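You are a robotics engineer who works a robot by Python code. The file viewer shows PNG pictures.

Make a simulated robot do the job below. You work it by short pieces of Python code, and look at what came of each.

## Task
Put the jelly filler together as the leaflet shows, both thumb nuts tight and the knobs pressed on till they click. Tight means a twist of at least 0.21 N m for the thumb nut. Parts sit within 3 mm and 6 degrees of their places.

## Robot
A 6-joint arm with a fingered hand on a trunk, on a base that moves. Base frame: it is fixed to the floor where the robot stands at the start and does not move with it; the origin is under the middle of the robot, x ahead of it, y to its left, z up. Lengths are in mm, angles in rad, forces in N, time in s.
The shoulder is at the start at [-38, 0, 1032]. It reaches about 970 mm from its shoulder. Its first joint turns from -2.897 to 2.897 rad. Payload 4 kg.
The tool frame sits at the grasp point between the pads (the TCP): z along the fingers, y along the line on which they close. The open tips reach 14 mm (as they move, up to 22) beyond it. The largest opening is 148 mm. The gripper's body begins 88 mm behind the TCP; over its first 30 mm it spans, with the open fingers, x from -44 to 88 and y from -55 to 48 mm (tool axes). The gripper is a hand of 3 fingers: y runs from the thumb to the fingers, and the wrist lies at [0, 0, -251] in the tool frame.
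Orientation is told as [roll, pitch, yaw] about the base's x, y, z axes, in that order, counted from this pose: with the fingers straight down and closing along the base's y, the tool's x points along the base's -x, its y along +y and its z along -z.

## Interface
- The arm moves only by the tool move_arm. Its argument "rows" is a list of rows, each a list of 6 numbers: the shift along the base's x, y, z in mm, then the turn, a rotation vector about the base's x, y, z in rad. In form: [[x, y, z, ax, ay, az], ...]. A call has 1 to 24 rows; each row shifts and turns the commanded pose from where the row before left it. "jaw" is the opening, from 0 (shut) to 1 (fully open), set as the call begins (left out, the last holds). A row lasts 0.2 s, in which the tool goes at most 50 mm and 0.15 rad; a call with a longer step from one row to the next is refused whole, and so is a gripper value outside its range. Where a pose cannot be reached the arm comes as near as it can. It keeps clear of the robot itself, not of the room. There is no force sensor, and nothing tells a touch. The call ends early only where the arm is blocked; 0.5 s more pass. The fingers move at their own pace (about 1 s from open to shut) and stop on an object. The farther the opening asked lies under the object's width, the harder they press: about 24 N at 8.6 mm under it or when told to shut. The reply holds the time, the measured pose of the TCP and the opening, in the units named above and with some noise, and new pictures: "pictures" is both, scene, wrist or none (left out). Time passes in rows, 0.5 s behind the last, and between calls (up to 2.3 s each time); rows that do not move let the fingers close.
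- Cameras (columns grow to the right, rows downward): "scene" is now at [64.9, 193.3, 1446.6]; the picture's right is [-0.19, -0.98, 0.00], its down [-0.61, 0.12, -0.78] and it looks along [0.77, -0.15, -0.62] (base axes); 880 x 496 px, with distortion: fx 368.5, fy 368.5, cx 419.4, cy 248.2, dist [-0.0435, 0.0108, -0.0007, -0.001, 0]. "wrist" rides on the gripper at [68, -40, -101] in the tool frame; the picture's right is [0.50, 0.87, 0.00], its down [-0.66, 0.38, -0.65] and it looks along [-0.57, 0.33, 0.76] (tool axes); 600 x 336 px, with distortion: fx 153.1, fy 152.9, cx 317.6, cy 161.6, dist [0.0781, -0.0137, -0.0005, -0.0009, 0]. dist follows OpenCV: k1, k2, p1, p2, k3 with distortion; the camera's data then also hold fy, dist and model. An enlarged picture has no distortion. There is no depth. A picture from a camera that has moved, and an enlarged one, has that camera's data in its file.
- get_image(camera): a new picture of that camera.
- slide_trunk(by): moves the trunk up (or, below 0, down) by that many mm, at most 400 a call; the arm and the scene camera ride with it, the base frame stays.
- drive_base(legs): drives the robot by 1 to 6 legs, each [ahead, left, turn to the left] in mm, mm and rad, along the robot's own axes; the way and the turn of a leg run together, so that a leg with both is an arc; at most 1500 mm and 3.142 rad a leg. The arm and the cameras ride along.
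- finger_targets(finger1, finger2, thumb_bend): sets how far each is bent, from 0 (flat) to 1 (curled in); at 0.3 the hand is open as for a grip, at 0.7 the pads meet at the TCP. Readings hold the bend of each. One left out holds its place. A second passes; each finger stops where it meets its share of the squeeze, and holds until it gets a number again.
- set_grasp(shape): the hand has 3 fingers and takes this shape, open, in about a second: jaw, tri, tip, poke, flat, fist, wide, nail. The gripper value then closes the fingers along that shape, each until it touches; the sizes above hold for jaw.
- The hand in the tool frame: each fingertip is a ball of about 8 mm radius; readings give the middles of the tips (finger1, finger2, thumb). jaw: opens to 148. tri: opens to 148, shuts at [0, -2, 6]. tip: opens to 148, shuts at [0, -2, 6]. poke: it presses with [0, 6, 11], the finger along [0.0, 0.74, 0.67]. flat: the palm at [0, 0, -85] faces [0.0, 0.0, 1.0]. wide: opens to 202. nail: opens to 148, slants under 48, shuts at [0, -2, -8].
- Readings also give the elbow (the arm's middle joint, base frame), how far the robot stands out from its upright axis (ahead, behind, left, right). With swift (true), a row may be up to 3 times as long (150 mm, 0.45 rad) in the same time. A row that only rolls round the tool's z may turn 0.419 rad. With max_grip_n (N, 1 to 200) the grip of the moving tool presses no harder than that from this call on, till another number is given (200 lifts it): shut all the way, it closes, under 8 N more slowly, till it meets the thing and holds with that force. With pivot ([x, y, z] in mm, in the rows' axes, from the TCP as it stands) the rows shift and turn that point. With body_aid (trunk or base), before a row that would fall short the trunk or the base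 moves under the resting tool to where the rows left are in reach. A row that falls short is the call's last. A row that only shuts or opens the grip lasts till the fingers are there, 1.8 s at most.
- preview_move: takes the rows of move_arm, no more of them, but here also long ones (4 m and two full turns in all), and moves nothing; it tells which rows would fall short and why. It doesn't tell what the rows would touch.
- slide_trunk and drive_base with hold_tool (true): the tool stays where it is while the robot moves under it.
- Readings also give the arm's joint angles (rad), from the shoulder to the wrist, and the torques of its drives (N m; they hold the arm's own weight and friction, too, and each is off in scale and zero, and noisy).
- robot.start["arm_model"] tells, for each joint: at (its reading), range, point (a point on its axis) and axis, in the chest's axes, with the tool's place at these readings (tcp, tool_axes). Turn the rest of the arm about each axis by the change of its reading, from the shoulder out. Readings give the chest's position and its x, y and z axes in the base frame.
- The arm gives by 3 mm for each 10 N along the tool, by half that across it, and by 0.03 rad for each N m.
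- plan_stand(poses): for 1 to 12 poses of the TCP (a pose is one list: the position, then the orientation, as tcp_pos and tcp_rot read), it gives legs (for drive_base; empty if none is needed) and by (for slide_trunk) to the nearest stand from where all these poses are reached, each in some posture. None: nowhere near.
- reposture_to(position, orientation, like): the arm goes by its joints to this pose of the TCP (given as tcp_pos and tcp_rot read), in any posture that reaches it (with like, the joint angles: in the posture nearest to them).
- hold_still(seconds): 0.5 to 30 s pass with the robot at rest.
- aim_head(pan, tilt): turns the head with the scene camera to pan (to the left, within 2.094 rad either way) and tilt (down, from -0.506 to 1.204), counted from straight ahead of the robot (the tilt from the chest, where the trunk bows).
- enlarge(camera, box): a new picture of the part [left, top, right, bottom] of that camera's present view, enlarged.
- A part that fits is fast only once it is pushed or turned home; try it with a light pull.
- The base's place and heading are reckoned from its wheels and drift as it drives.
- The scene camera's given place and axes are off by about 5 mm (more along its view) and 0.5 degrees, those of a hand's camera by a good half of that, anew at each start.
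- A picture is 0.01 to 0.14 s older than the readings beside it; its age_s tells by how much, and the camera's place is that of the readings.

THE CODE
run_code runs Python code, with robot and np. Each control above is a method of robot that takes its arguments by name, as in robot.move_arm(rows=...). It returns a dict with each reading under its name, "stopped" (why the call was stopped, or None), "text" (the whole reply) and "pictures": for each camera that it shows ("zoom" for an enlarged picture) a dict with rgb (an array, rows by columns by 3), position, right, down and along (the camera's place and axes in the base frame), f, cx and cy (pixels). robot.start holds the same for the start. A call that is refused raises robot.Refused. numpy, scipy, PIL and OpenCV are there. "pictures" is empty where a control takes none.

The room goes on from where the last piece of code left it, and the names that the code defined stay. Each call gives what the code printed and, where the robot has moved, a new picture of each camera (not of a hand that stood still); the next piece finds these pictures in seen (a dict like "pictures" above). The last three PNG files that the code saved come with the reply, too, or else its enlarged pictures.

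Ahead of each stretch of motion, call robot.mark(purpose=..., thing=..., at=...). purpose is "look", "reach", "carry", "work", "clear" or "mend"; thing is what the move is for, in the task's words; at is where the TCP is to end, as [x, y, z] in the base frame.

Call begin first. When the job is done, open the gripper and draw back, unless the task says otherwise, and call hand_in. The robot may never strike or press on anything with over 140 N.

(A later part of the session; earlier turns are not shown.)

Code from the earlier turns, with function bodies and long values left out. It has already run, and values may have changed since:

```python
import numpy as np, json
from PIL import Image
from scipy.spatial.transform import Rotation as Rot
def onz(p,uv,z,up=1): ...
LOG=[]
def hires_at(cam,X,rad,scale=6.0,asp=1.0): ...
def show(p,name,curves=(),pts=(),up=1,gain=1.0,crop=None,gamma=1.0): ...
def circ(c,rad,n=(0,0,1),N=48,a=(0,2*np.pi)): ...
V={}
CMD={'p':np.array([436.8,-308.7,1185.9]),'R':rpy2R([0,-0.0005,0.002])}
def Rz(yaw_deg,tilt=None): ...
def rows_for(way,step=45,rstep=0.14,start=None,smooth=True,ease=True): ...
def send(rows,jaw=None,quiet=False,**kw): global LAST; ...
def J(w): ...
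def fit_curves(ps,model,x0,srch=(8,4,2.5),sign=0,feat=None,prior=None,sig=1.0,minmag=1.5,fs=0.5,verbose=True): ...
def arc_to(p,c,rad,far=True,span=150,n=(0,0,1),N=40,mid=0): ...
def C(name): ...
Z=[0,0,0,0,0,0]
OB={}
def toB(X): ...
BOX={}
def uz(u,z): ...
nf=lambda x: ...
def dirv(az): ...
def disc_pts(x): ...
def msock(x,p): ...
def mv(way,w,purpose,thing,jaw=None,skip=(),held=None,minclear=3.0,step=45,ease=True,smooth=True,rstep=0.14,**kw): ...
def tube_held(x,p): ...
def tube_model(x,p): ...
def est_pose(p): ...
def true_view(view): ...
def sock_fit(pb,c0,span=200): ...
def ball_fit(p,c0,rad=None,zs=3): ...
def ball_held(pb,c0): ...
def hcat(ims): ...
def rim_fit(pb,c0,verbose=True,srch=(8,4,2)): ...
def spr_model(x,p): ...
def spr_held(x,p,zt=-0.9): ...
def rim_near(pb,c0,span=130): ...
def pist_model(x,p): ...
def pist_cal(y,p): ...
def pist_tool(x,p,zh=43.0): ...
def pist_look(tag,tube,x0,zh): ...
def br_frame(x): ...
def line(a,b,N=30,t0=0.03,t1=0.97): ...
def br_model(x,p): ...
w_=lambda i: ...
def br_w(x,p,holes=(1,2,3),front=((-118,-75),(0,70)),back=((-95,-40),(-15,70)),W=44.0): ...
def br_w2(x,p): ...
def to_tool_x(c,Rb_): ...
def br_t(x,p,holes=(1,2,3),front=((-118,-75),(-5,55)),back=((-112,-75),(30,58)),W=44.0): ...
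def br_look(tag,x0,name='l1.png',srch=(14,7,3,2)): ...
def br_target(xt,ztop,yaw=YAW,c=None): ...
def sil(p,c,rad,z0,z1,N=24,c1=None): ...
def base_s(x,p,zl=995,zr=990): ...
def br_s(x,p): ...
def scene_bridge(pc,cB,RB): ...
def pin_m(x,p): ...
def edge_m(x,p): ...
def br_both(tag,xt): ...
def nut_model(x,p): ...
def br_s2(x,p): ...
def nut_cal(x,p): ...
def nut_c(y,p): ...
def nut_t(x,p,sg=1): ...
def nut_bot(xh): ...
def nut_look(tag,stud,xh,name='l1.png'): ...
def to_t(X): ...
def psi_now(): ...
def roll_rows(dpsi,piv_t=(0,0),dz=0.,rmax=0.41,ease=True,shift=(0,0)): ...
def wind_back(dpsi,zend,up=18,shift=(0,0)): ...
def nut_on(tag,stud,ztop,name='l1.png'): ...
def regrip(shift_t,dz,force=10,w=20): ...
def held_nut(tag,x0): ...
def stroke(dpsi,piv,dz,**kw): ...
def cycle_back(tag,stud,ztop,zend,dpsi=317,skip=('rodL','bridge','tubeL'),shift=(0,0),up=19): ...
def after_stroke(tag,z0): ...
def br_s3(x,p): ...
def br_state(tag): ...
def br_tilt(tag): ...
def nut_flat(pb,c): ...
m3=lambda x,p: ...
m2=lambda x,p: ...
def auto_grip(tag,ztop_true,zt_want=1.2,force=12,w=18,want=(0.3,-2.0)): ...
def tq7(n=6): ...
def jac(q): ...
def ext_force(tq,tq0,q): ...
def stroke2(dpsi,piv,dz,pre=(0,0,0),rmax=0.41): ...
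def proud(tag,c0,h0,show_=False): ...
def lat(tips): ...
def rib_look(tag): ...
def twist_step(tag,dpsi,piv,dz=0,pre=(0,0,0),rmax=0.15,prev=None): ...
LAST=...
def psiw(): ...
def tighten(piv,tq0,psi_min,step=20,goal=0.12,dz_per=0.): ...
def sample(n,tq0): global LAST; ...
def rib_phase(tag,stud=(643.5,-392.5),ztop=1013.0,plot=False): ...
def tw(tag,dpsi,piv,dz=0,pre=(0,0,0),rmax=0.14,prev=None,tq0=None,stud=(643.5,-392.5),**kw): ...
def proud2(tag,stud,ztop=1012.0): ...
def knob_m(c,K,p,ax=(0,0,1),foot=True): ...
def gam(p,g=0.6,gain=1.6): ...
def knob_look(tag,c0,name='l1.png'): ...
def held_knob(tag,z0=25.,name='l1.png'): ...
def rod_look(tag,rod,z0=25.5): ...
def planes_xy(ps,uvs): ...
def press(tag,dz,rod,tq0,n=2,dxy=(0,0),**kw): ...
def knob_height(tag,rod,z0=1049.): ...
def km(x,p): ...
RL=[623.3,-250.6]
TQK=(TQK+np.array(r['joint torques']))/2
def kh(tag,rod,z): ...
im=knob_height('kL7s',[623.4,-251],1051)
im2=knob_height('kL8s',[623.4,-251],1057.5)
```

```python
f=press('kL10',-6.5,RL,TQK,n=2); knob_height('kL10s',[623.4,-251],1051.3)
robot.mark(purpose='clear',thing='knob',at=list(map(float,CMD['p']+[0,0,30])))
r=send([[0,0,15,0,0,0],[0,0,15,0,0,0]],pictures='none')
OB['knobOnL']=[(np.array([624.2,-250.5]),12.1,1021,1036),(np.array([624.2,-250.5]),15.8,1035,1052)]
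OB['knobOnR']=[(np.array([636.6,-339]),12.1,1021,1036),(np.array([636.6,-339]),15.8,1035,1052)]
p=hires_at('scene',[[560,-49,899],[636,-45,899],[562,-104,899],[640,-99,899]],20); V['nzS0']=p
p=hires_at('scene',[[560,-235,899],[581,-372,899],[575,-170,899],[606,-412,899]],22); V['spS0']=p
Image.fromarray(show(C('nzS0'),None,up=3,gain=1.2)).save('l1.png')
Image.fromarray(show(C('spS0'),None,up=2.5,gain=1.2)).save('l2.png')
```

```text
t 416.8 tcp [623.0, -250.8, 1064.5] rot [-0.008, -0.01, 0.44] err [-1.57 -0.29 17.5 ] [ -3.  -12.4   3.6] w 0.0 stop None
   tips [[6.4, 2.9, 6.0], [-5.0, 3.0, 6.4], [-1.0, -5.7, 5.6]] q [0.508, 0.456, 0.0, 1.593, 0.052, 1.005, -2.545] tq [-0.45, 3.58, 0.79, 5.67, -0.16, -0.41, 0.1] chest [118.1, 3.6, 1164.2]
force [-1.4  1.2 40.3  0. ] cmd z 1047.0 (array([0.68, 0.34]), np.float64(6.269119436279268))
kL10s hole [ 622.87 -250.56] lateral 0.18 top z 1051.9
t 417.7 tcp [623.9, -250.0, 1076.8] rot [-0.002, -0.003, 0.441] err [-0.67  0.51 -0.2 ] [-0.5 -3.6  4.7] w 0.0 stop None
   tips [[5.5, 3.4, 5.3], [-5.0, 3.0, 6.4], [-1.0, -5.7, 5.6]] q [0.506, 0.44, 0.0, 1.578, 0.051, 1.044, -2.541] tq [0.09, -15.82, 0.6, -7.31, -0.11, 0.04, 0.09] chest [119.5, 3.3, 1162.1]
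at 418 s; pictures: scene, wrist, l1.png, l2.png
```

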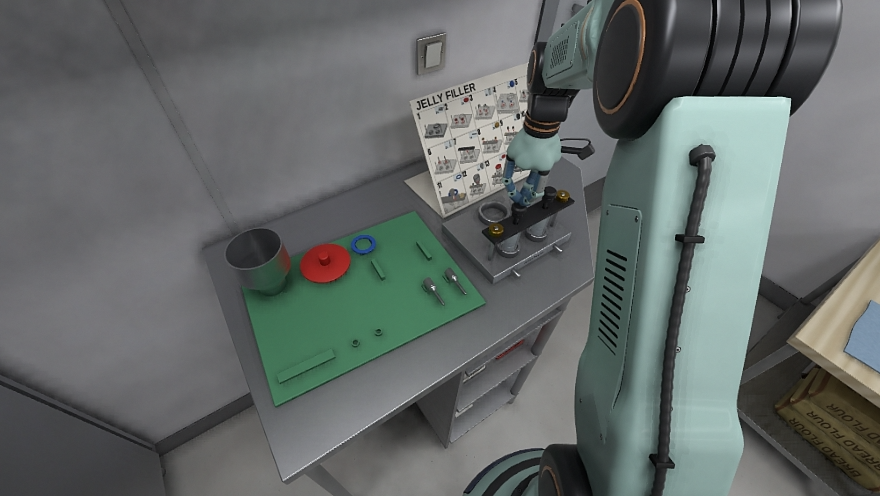

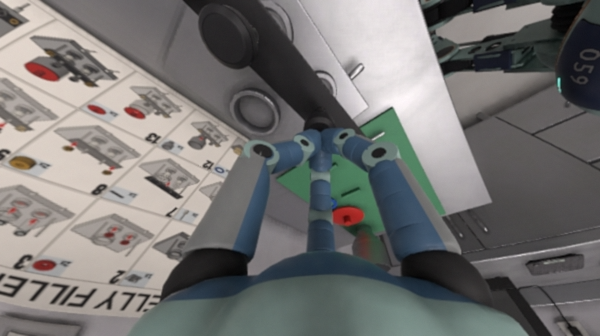

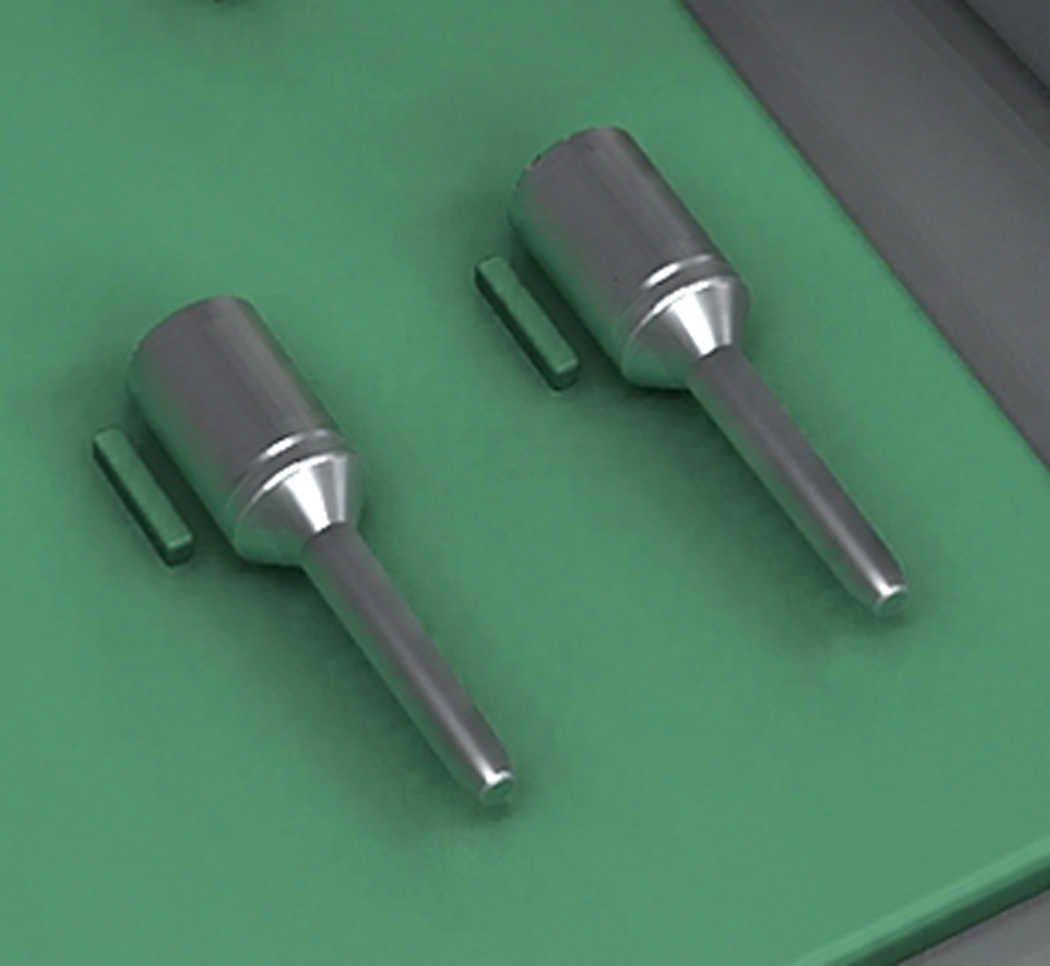

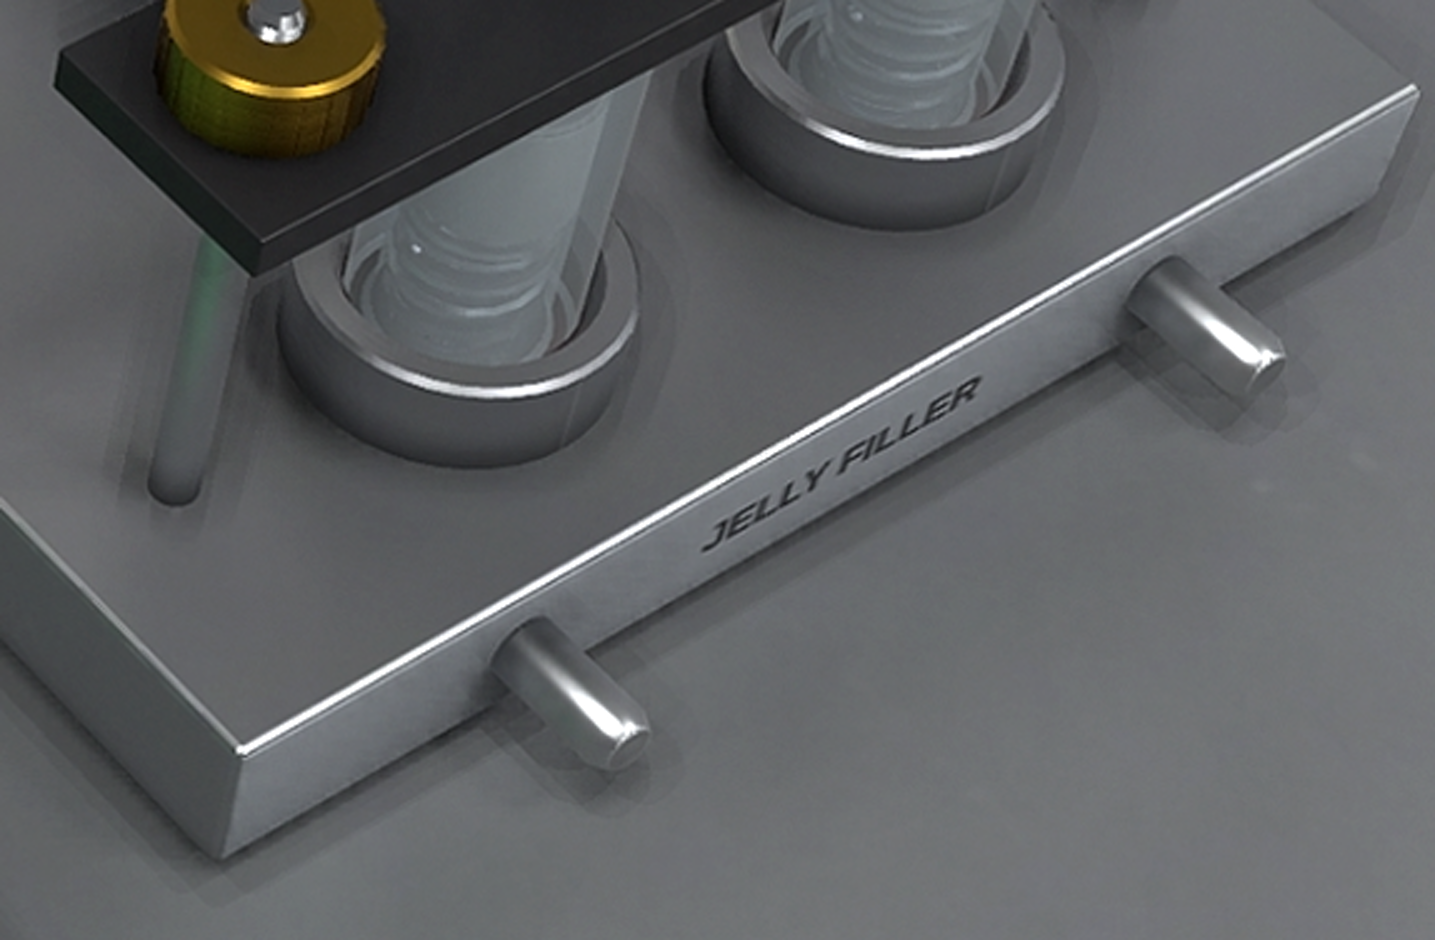

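```python
def csil(p,A,B,r,side,N=20,r2=None):
    """one silhouette line of the cylinder A-B"""
    A=np.array(A,float);B=np.array(B,float); a=(B-A)/np.linalg.norm(B-A); d=A-p['position']; d=d-a*(d@a); L=np.linalg.norm(d); d/=L; n=np.cross(a,d)*side
    o=lambda r:r*(n*np.sqrt(1-r*r/L/L)-d*r/L)
    return (line(A+o(r),B+o(r if r2 is None else r2),N,0,1),{'closed':False})
def axis(yaw,pitch=0.): return np.array([np.cos(yaw)*np.cos(pitch),np.sin(yaw)*np.cos(pitch),np.sin(pitch)])
ps=C('nzS0')
for nm,uv in dict(tipA=(496,789),tipB=(891,600),neckA=(328,545),neckB=(716,366),hubA=(296,505),hubB=(685,330),endA=(195,362),endB=(575,190)).items(): print(nm,onz(ps,np.array(uv)/3,898.5))
for nm,uv in dict(ch1=(105,438),ch2=(180,545),ch3=(489,264),ch4=(566,368)).items(): print(nm,onz(ps,np.array(uv)/3,892))
ps2=C('spS0')
for nm,uv in dict(Lroot=(527,652),Ltip=(629,748),Rroot=(1160,288),Rtip=(1266,374)).items(): print(nm,onz(ps2,np.array(uv)/2.5,898.7))
for nm,uv,z in (('c1',(243,750),912.5),('c2',(1415,90),912.5),('c3',(222,858),886)): print(nm,onz(ps2,np.array(uv)/2.5,z))
def noz_m(x,p,D):
    P=np.array(x[:3]); a=-axis(x[3],x[4])   # a: from the open end to the tip
    R,Lh,Lc,r,L=D
    out=[csil(p,P+a*2,P+a*(Lh-5),R,s) for s in (1,-1)]+[csil(p,P+a*(Lc+3),P+a*(L-8),r,s,r2=r) for s in (1,-1)]
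    return out
D0=[10,28,35,3.7,75]
res=[]
for P0 in ([635.5,-45,898.5],[638.5,-99.5,898.5]):
    x=fit_curves(ps,lambda x,p:noz_m(np.r_[P0[0],x[0],898.5,x[1],0],p,[x[2],28,35,x[3],75]),[P0[1],np.radians(3.5),10,3.7],srch=(8,4,2)); print(np.degrees(x[1])); res.append(np.r_[P0[0],x[0],898.5,x[1],0,x[2],x[3]])
cv=[]
for x in res:
    a=-axis(x[3]); cv+=[k[0] for k in noz_m(x,ps,[x[5],28,35,x[6],75])]+[circ(x[:3]+a*t,r_,a) for t,r_ in ((0,x[5]),(28,x[5]),(35,x[6]),(75,2.3))]
Image.fromarray(show(ps,None,cv,up=3,gain=1.2)).save('l1.png')
```

```text
tipA [560.42 -49.16 898.5 ]
tipB [ 563.87 -104.41  898.5 ]
neckA [599.7  -46.78 898.5 ]
neckB [ 603.18 -102.11  898.5 ]
hubA [606.59 -45.89 898.5 ]
hubB [ 609.64 -101.29  898.5 ]
endA [631.06 -44.12 898.5 ]
endB [634.77 -99.22 898.5 ]
ch1 [629.59 -31.14 892.  ]
ch2 [611.29 -32.6  892.  ]
ch3 [633.24 -86.54 892.  ]
ch4 [614.8  -87.75 892.  ]
Lroot [ 574.27 -234.42  898.7 ]
Ltip [ 552.67 -237.8   898.7 ]
Rroot [ 592.64 -368.75  898.7 ]
Rtip [ 570.93 -372.23  898.7 ]
c1 [ 569.03 -177.85  912.5 ]
c2 [ 601.3  -422.46  912.5 ]
c3 [ 568.33 -178.42  886.  ]
  fit [-43.38   0.08   8.62   3.65] n 79 / 80 med 0.22 inl 0.89
4.670455399370653
  fit [-97.07   0.11  11.19   3.53] n 73 / 80 med 0.43 inl 0.88
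6.02718766139727
at 418 s; pictures: l1.png
```

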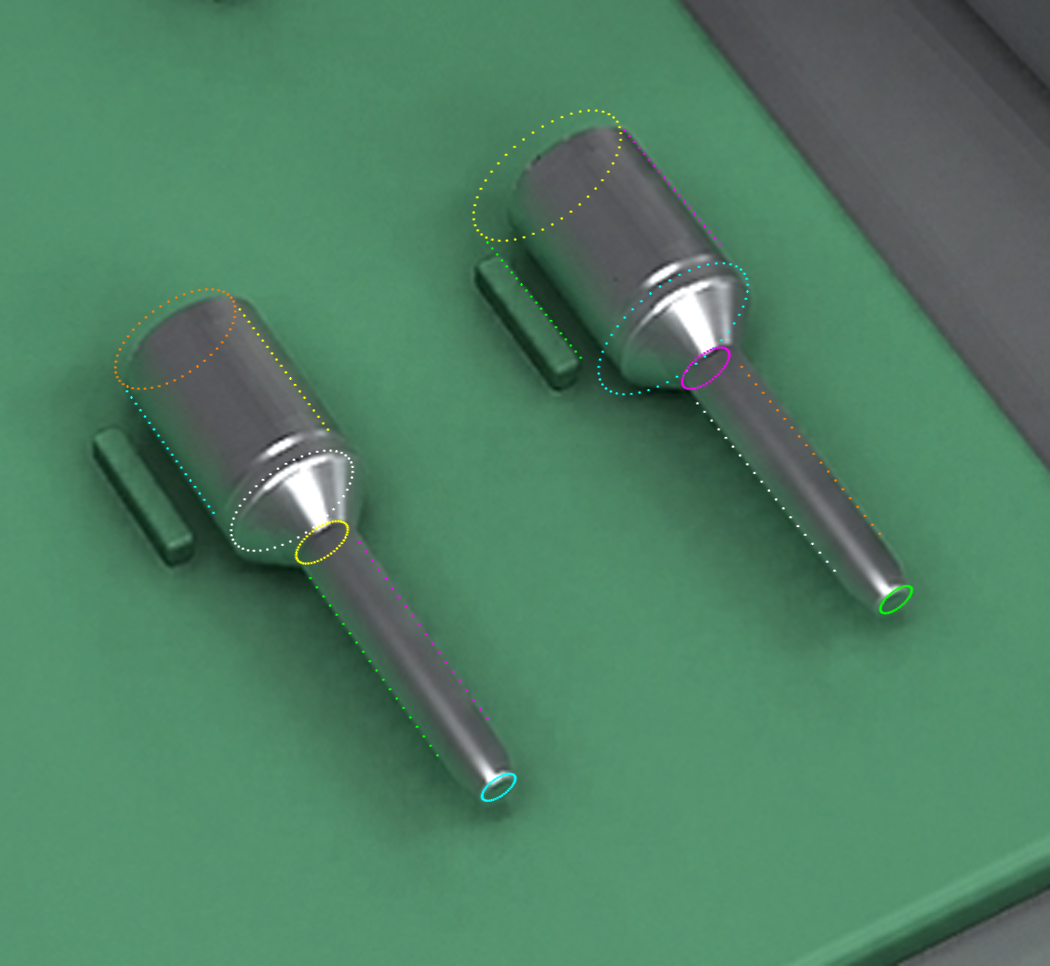

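```python
ND=dict(R=9.15,Lh=26.5,Lc=33.5,r=3.6,L=73.)
NA=np.array([633.3,-44.3,897.7]); NB=np.array([637.0,-99.4,897.7]); NY=np.radians(4.1)
def grip_pose(P,yaw,t0=54.5,yc=5.3):
    a=axis(yaw); n=np.array([-a[1],a[0],0]); return P-a*t0+n*yc
g=grip_pose(NB,NY); print(g)
for k in ('nozA','nozB'): BOX.pop(k,None)
for nm,P in (('A',NA),('B',NB)):
    Rb=Rot.from_euler('z',NY).as_matrix()
    BOX['hub'+nm]=(P-axis(NY)*13.5,Rb,np.array([13.5,9.2,9.2])); BOX['tub'+nm]=(P-axis(NY)*50,Rb,np.array([23,3.6,3.6]))
tg=np.r_[g[:2]+[-0.3,1.2],932]
way=[([612,-205,1085],Rz(20),45),([588,-110,1040],Rz(9),48),(np.r_[tg[:2],975],Rz(5),45),(tg,Rz(4.1),28)]
rows=rows_for(way); print(robot.preview_move(rows=rows)['text'])
r=mv(way,28,'reach','nozzle',jaw=28)
def noz_look(tag,P,yaw,name='l1.png'):
    a=axis(yaw); p=hires_at('wrist',[P,P-a*73],16); V[tag]=p; pb=true_view(tag)
    D=[ND['R'],ND['Lh'],ND['Lc'],ND['r'],ND['L']]
    cv=[k[0] for k in noz_m(np.r_[P,yaw,0],pb,D)]+[circ(P-a*t,r_,a) for t,r_ in ((0,D[0]),(D[1],D[0]),(D[2],D[3]),(D[4],2.2))]
    Image.fromarray(hcat([show(pb,None,up=1.5),show(pb,None,cv,up=1.5)])).save(name); print('T',pb['T'])
noz_look('nB1',NB,NY)
```

```text
[582.26 -98.01 897.7 ]
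every row is in reach
fingertips at the last pose, as now bent (base frame): [[577.0, -95.0, 926.0], [587.0, -94.0, 926.0], [583.0, -104.0, 926.0]]
clear: [(11.4, 'knobOnL', 'th', 0), (13.9, 'hubB', 'f2', 7), (16.3, 'bridge', 'th', 6), (19.7, 'tubB', 'th', 7)]
t 419.7 tcp [582.6, -97.1, 932.7] rot [0.001, 0.004, 0.076] err [ 0.64 -0.29  0.7 ] [0.7 4.1 4.4] w 26.6 stop None
   tips [[19.1, 10.9, 5.8], [-19.0, 11.1, 6.6], [0.5, -22.0, 5.7]] q [0.23, 0.473, 0.0, 2.032, 0.033, 0.557, -1.904] tq [-0.24, -15.5, 0.58, -4.49, -0.03, -0.06, 0.06] chest [120.0, 3.1, 1162.3]
T [582.2  -97.8  932.98]
at 420 s; pictures: scene, wrist, l1.png
```

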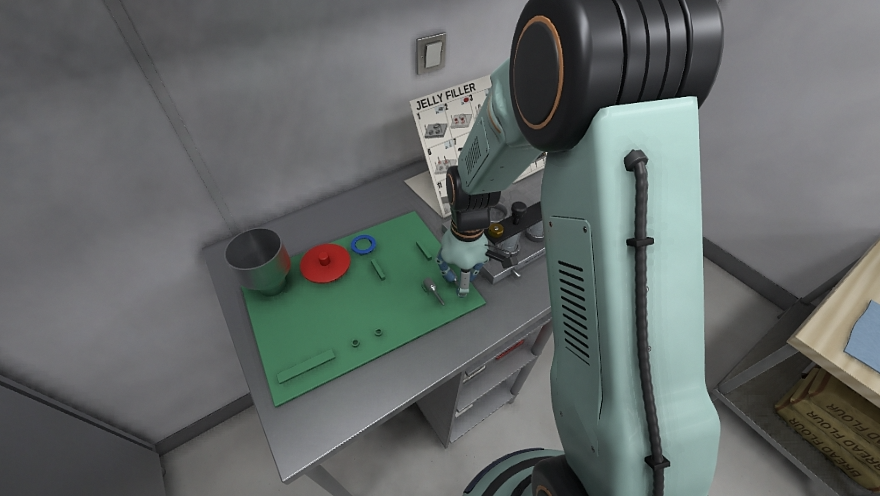

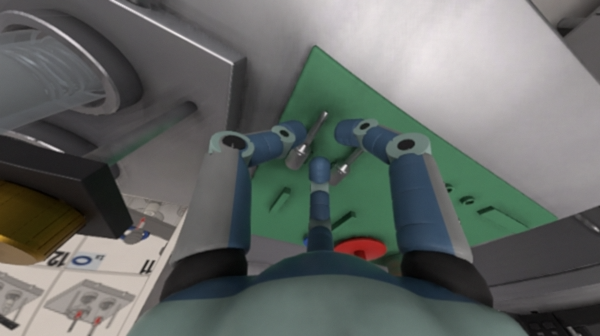

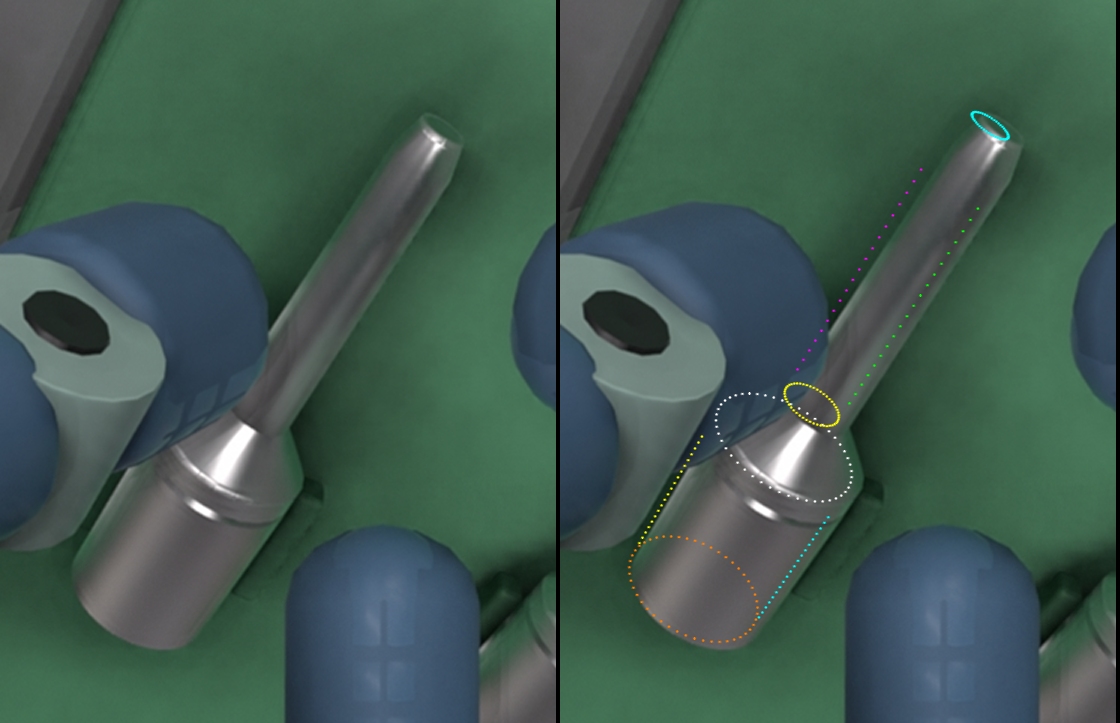

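```python
pb=true_view('nB1')
tip=onz(pb,np.array([441,128])/1.5,897.7); neck=onz(pb,np.array([261,411])/1.5,897.7); print(tip,neck,np.degrees(np.arctan2(*(neck-tip)[1::-1])),np.linalg.norm(neck-tip))
yaw=np.radians(4.2); P=neck+axis(yaw)*ND['Lc']; g=grip_pose(P,yaw); print(P,g)
d=g[:2]-pb['T'][:2]; print(d)
tg=np.r_[CMD['p'][:2]+0.8*d,904.0]
way=[(np.r_[tg[:2],914],None,18),(tg,None,10)]
r=mv(way,28,'reach','nozzle',skip=('mat','table'),minclear=-1,ease=False,smooth=False)
print(ext_force(r['joint torques'],np.array(LOG[-2]['r']['joint torques']),r['joint angles']).round(1))
noz_look('nB2',P,yaw)
p=hires_at('scene',[P,P-axis(yaw)*73],25); V['nB2s']=p; Image.fromarray(show(C('nB2s'),None,up=3,gain=1.3)).save('l2.png')
```

```text
[ 563.79 -103.46  897.7 ] [ 603.8  -100.31  897.7 ] 4.497747880281068 40.13223807821142
[637.21 -97.85 897.7 ] [582.46 -96.56 897.7 ]
[0.26 1.24]
clear: [(2.8, 'hubB', 'f2', 2), (3.1, 'tubB', 'th', 2), (10.0, 'hubA', 'f2', 2), (18.0, 'tubA', 'f2', 2)]
t 420.7 tcp [582.1, -98.9, 905.7] rot [0.001, 0.002, 0.078] err [-0.07 -3.08  1.7 ] [0.8 2.1 6.4] w 26.9 stop None
   tips [[19.1, 10.9, 5.8], [-18.4, 11.6, 5.8], [0.5, -22.0, 5.7]] q [0.229, 0.534, 0.0, 2.037, 0.038, 0.489, -1.909] tq [-0.2, -14.16, 0.54, -4.39, -0.04, -0.02, 0.09] chest [119.8, 3.2, 1162.3]
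[0.1 0.2 2.  0. ]
T [581.96 -98.11 905.3 ]
at 421 s; pictures: scene, wrist, l1.png, l2.png
```

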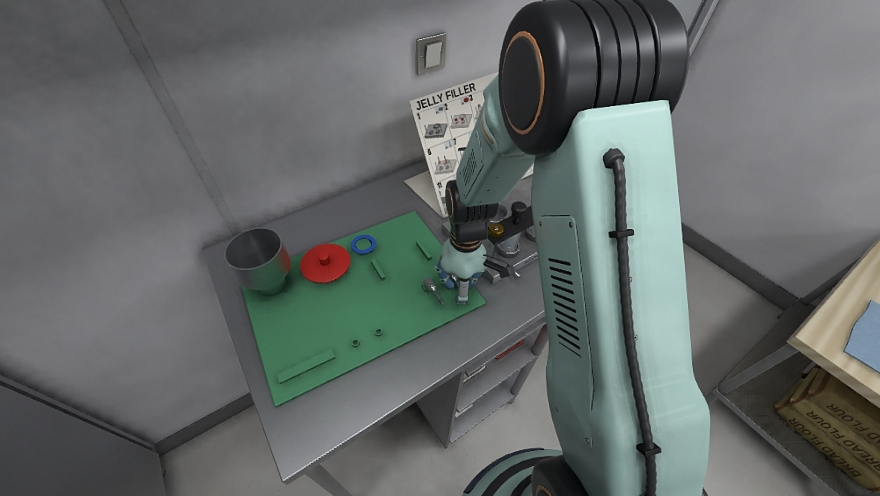

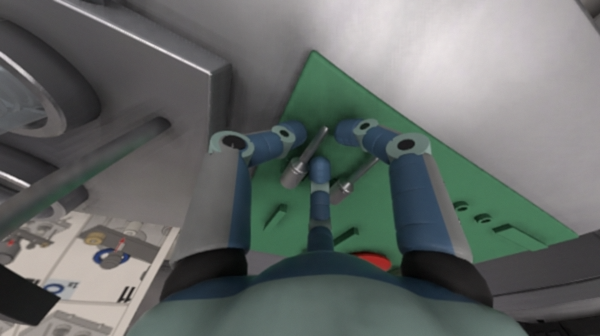

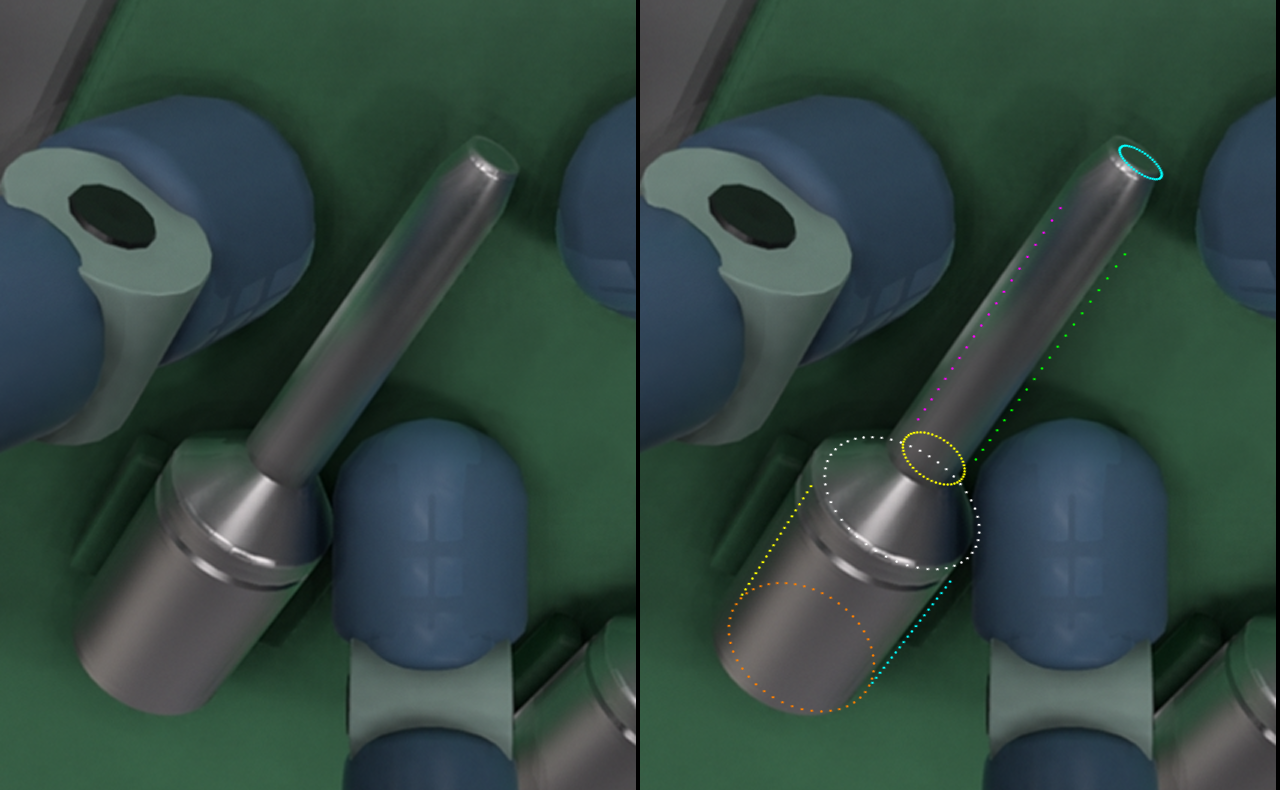

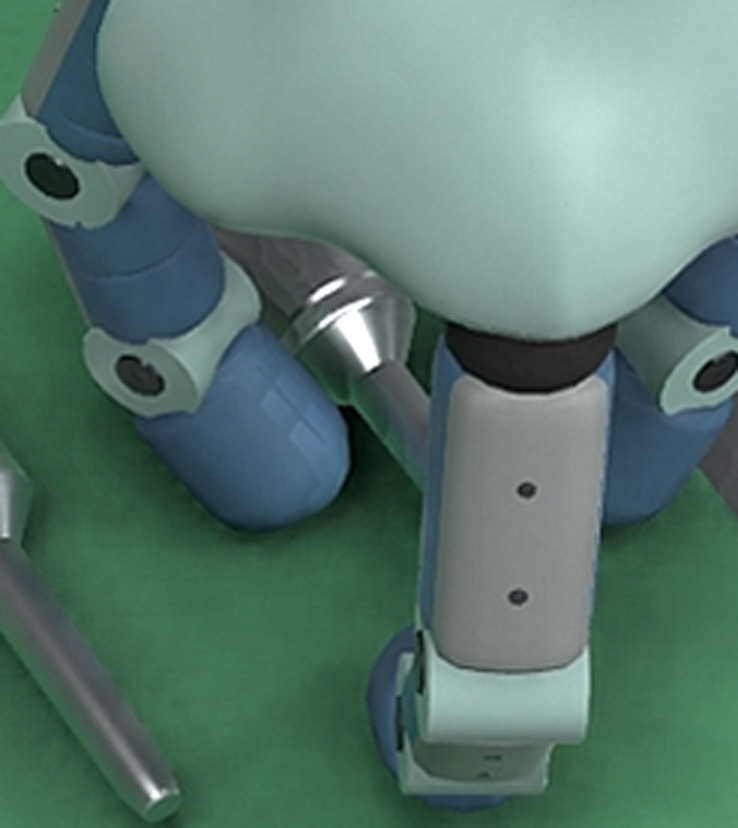

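```python
robot.mark(purpose='reach',thing='nozzle',at=list(map(float,CMD['p'])))
r=send([[0,0,0.7,0,0,0],Z],jaw=0,pictures='none',max_grip_n=10)
p=hires_at('wrist',[P,P-axis(yaw)*73],16); V['nB3']=p
robot.mark(purpose='carry',thing='nozzle',at=list(map(float,CMD['p']+[0,0,16])))
r=send([[0,0,6,0,0,0],[0,0,10,0,0,0]],pictures='none')
p=hires_at('wrist',[P+[0,0,16],P-axis(yaw)*73+[0,0,16]],16); V['nB4']=p
Image.fromarray(hcat([show(V['nB3'],None,up=1.5,gain=1.3),show(p,None,up=1.5,gain=1.3)])).save('l1.png')
```

```text
t 422.0 tcp [582.5, -99.3, 905.6] rot [-0.001, 0.004, 0.078] err [ 0.33 -3.48  0.9 ] [-1.3  3.9  6.4] w 6.9 stop None
   tips [[6.9, 6.3, 4.6], [-6.4, 6.1, 5.0], [0.3, -13.1, 6.1]] q [0.229, 0.534, 0.0, 2.035, 0.037, 0.492, -1.908] tq [-0.37, -15.91, 0.63, -4.28, -0.06, -0.11, 0.07] chest [119.8, 3.1, 1162.3]
t 422.8 tcp [582.7, -97.2, 920.9] rot [-0.001, 0.002, 0.078] err [ 0.53 -1.38  0.2 ] [-1.1  1.9  6.4] w 6.9 stop None
   tips [[7.1, 5.4, 4.8], [-6.3, 4.7, 4.9], [0.3, -13.1, 6.1]] q [0.227, 0.497, 0.0, 2.035, 0.035, 0.527, -1.902] tq [-0.11, -15.0, 0.38, -5.33, -0.11, 0.07, 0.12] chest [119.7, 3.2, 1162.3]
at 423 s; pictures: scene, wrist, l1.png
```

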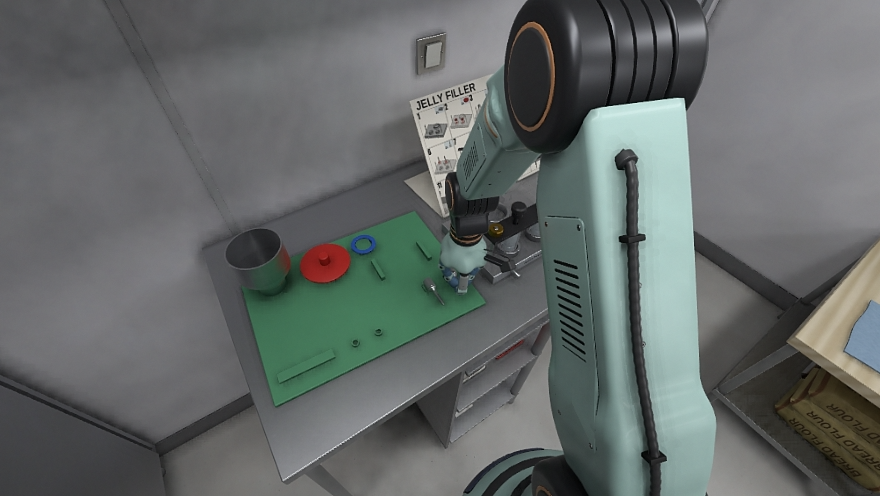

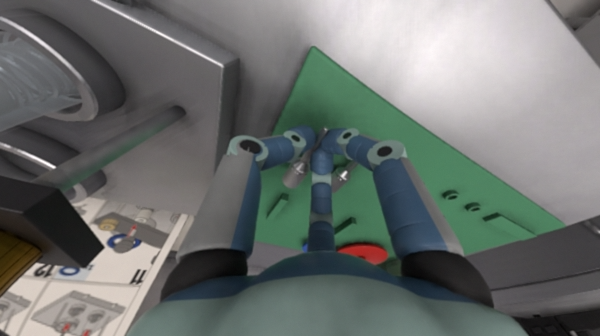

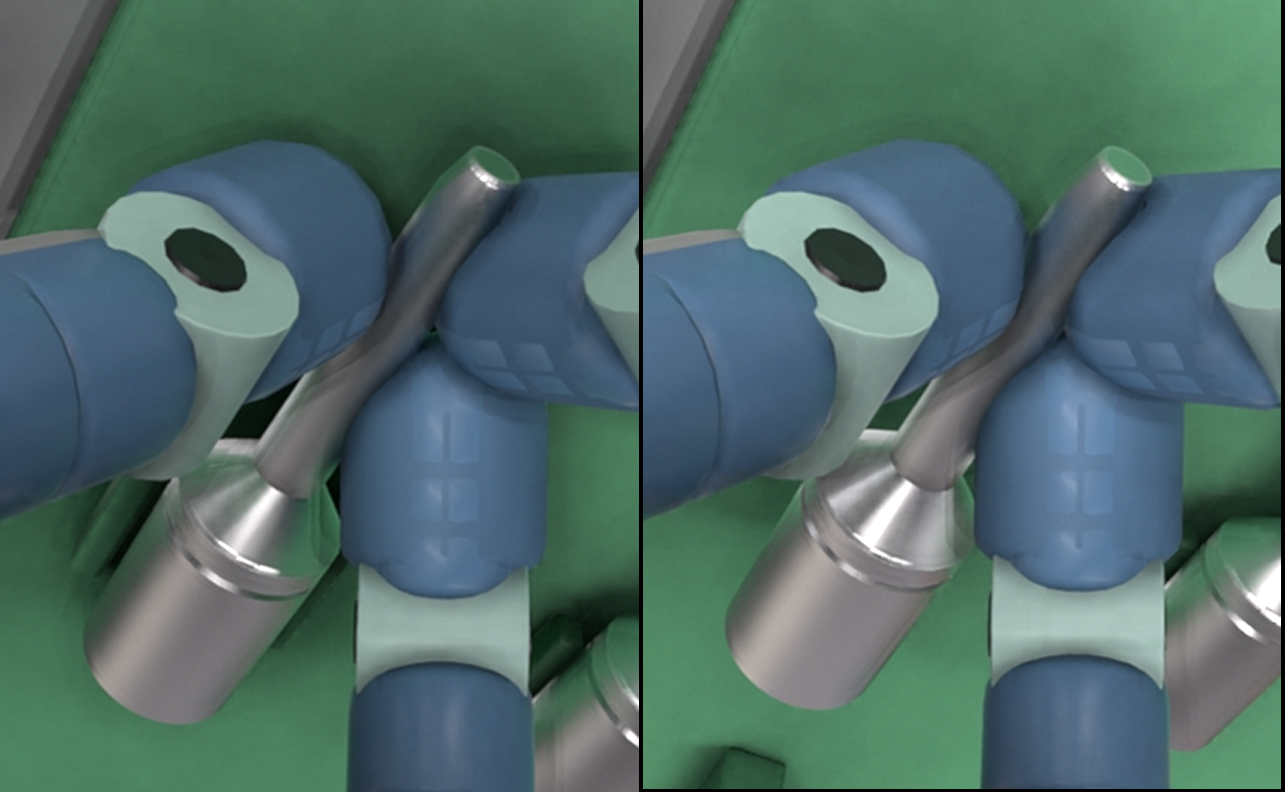

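```python
for k in ('hubB','tubB'): BOX.pop(k,None)
SY=np.radians(7.7); SR=np.array([592.6,-368.8,898.7]); SLp=np.array([574.3,-234.4,898.7])
BOX['plate']=(BOX['plate'][0]+[1.0,0,0.5],Rot.from_euler('z',SY).as_matrix(),BOX['plate'][2])
g=grip_pose(SR-axis(SY)*32,SY,yc=4.3); print(g)
Rh=Rot.from_rotvec(np.radians(-2)*np.array([-np.sin(SY),np.cos(SY),0])).as_matrix()@Rz(7.5)
tg=np.r_[g[:2]+[-0.4,1.4],908]
way=[([560,-112,942],None,35),([508,-170,948],Rz(6),48),([499,-335,932],Rh,48),([tg[0]-3,tg[1]+3,915],Rh,35),(tg,Rh,12)]
rows=rows_for(way); print(robot.preview_move(rows=rows)['text'])
r=mv(way,10,'carry','nozzle')
def ins_look(tag,S):
    T=np.array(LAST['tcp_pos']); a=axis(SY)
    p=hires_at('wrist',[T-a*20-[0,0,6],S+a*3],16); V[tag]=p
    p=hires_at('scene',[T-a*20,S+a*3],20); V[tag+'s']=p
    Image.fromarray(show(true_view(tag),None,up=1.5,gain=1.3)).save('l1.png'); Image.fromarray(show(C(tag+'s'),None,up=4,gain=1.3)).save('l2.png')
ins_look('nB5',SR); TQN=np.array(r['joint torques'])
```

```text
[ 506.3  -376.13  898.7 ]
every row is in reach
fingertips at the last pose, as now bent (base frame): [[499.0, -372.0, 903.0], [512.0, -370.0, 903.0], [508.0, -389.0, 902.0]]
clear: [(8.3, 'table', 'f1', 8), (19.7, 'bridge', 'th', 1), (20.6, 'mat', 'f1', 0), (27.3, 'hubA', 'f2', 0)]
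t 425.0 tcp [504.0, -376.7, 907.9] rot [0.003, -0.032, 0.133] err [-1.9  -1.97 -0.1 ] [2.5 3.3 2.2] w 7.5 stop None
   tips [[7.4, 3.8, 4.9], [-5.8, 4.4, 3.5], [0.0, -14.1, 5.7]] q [0.834, 0.672, 0.0, 1.777, 0.159, 0.625, -2.665] tq [0.55, -18.43, 0.59, -5.46, -0.14, -0.09, 0.13] chest [119.9, 3.2, 1162.3]
at 425 s; pictures: scene, wrist, l1.png, l2.png
```

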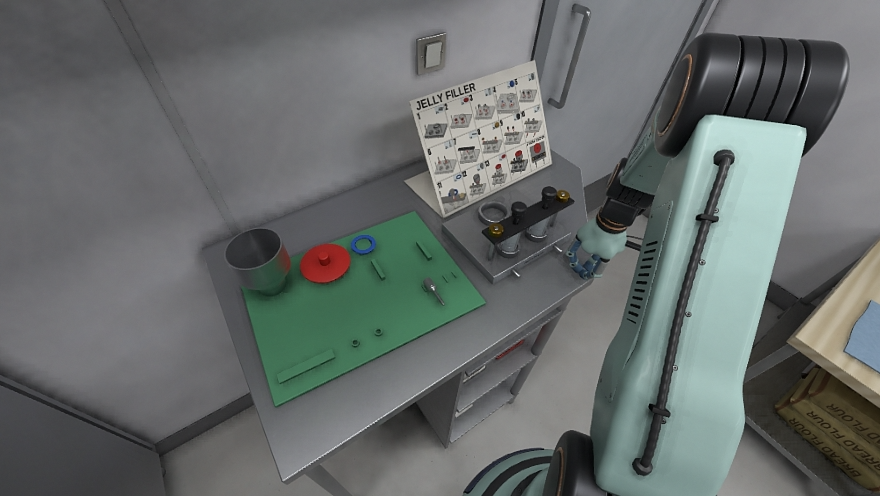

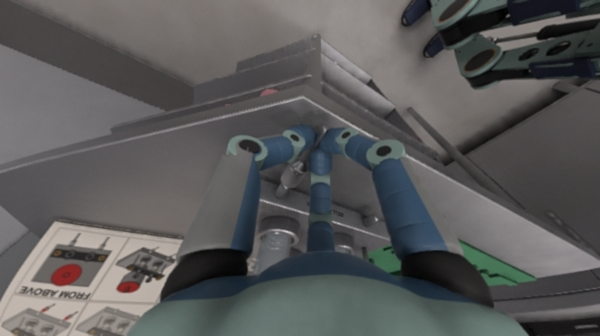

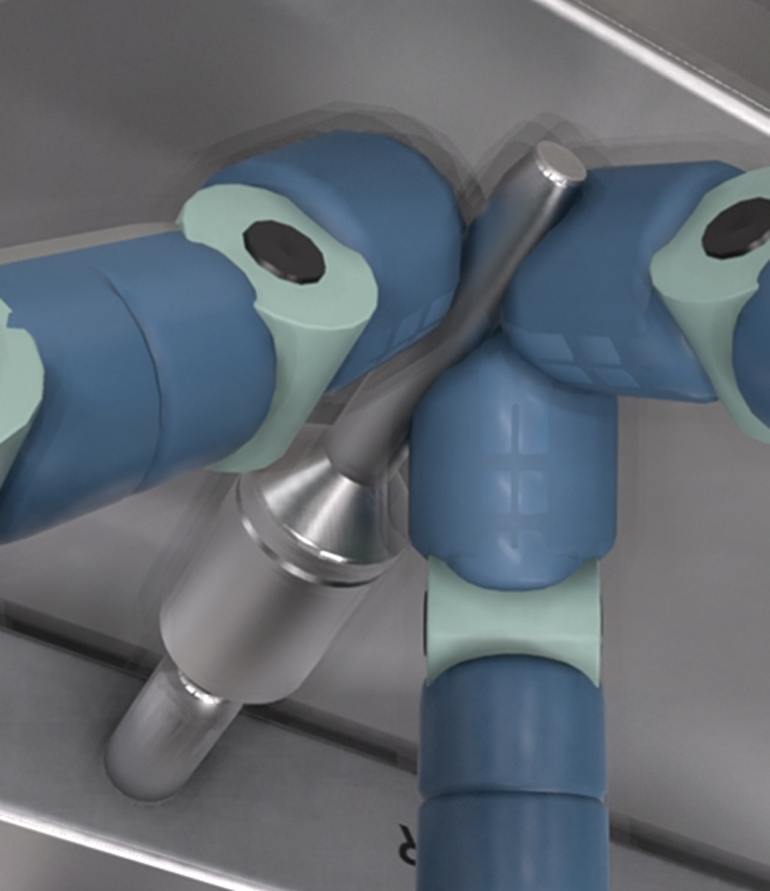

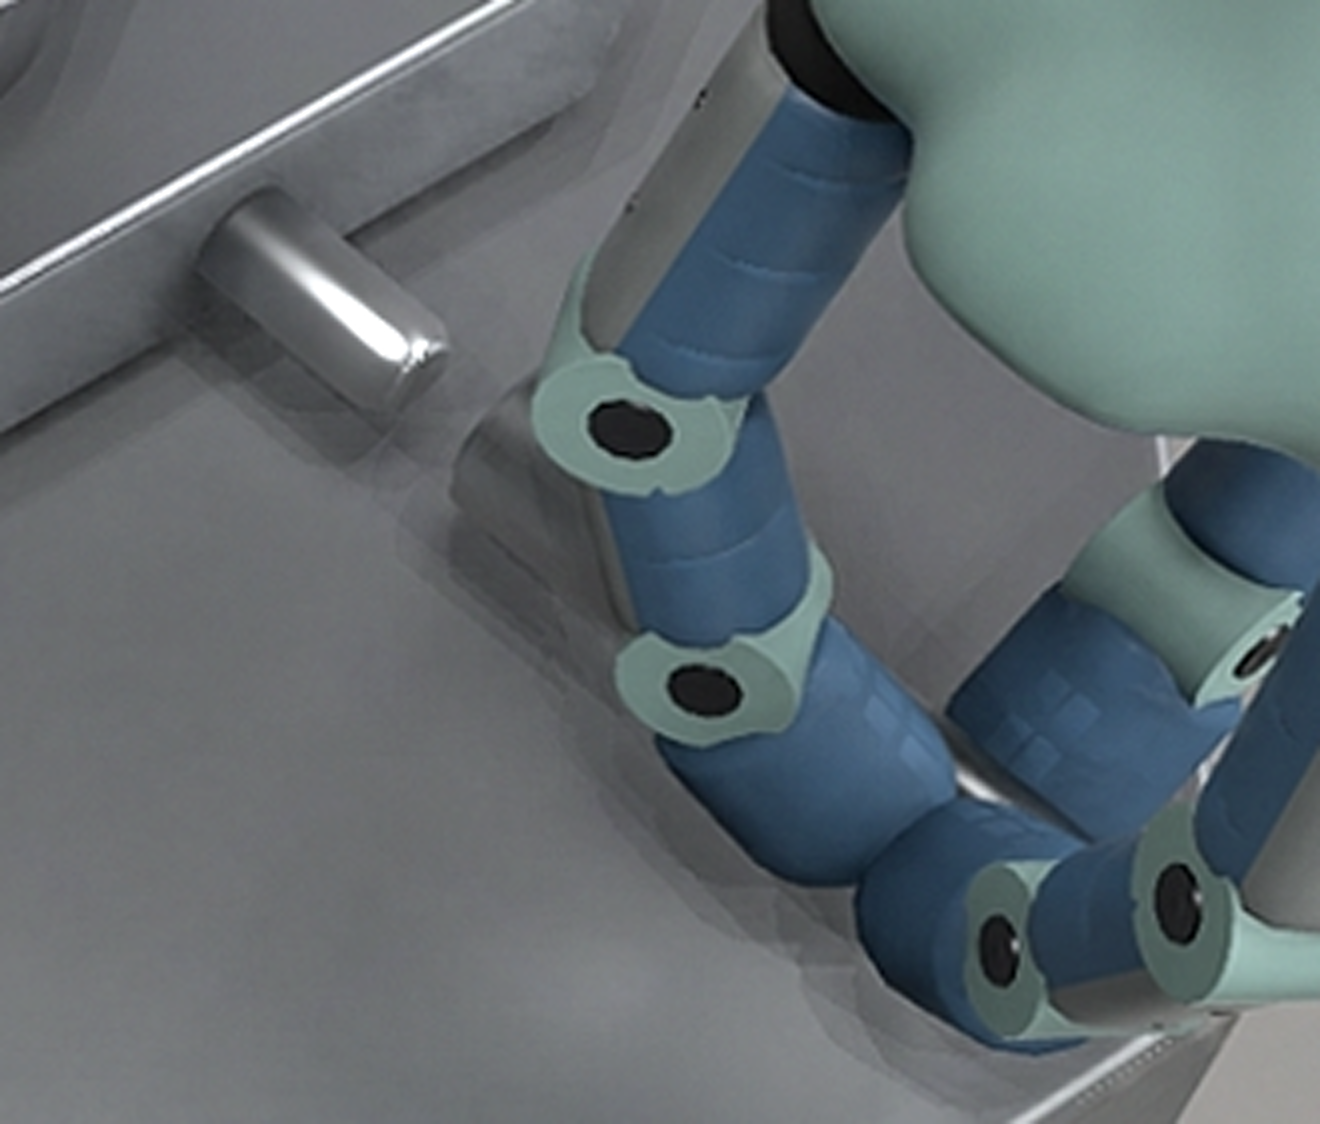

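```python
def arc_up(p,c,r,n,span=140,N=30,mid=0):
    """arc of a circle with axis n, on the side that faces the camera"""
    return (arc_to(p,c,r,False,span,n,N=N,mid=mid),{'closed':False})
def noz2(x,p,S,parts='all'):
    P=np.array(x[:3]); a=-axis(x[3],x[4]); R,Lg,Lc,r,L,rt=S
    out=[arc_up(p,P+a*0.5,R-0.3,a,150),arc_up(p,P+a*Lg,R,a,120),arc_up(p,P+a*Lc,r,a,130,16),(circ(P+a*L,rt,a,24),{})]
    out+=[csil(p,P+a*2,P+a*18,R,s,N=14) for s in (1,-1)]
    if parts=='all': out+=[csil(p,P+a*40,P+a*64,r,s,N=14) for s in (1,-1)]
    return out
p1=gam(true_view('nB1'),0.7,1.3); p2=gam(true_view('nB2'),0.7,1.3)
S0=[9.15,23.5,33.2,3.6,73,2.4]
x=fit_curves(p2,lambda x,p:noz2(np.r_[x[:2],899.5,x[2],0],p,S0),[636.5,-99.2,np.radians(4.2)],srch=(8,5,3))
x=fit_curves(p2,lambda x,p:noz2(np.r_[x[:2],899.5,x[2],0],p,x[3:]),np.r_[x,S0],srch=(5,3,2,2)); NS=x[3:]; xm=np.r_[x[:2],899.5,x[2],0]
print('in tool on mat',(xm[:3]-p2['T'])@p2['R'])
Image.fromarray(show(p2,None,[k[0] for k in noz2(xm,p2,NS)],up=2)).save('l1.png')
```

```text
fit [ 636.15 -100.18    0.06] n 113 / 156 med 0.66 inl 0.58
  fit [637.04 -99.75   0.07   9.43  24.96  34.56   3.75  73.91   2.46] n 133 / 156 med 0.2 inl 0.9
in tool on mat [-54.81  -5.93   5.66]
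at 425 s; pictures: l1.png
```

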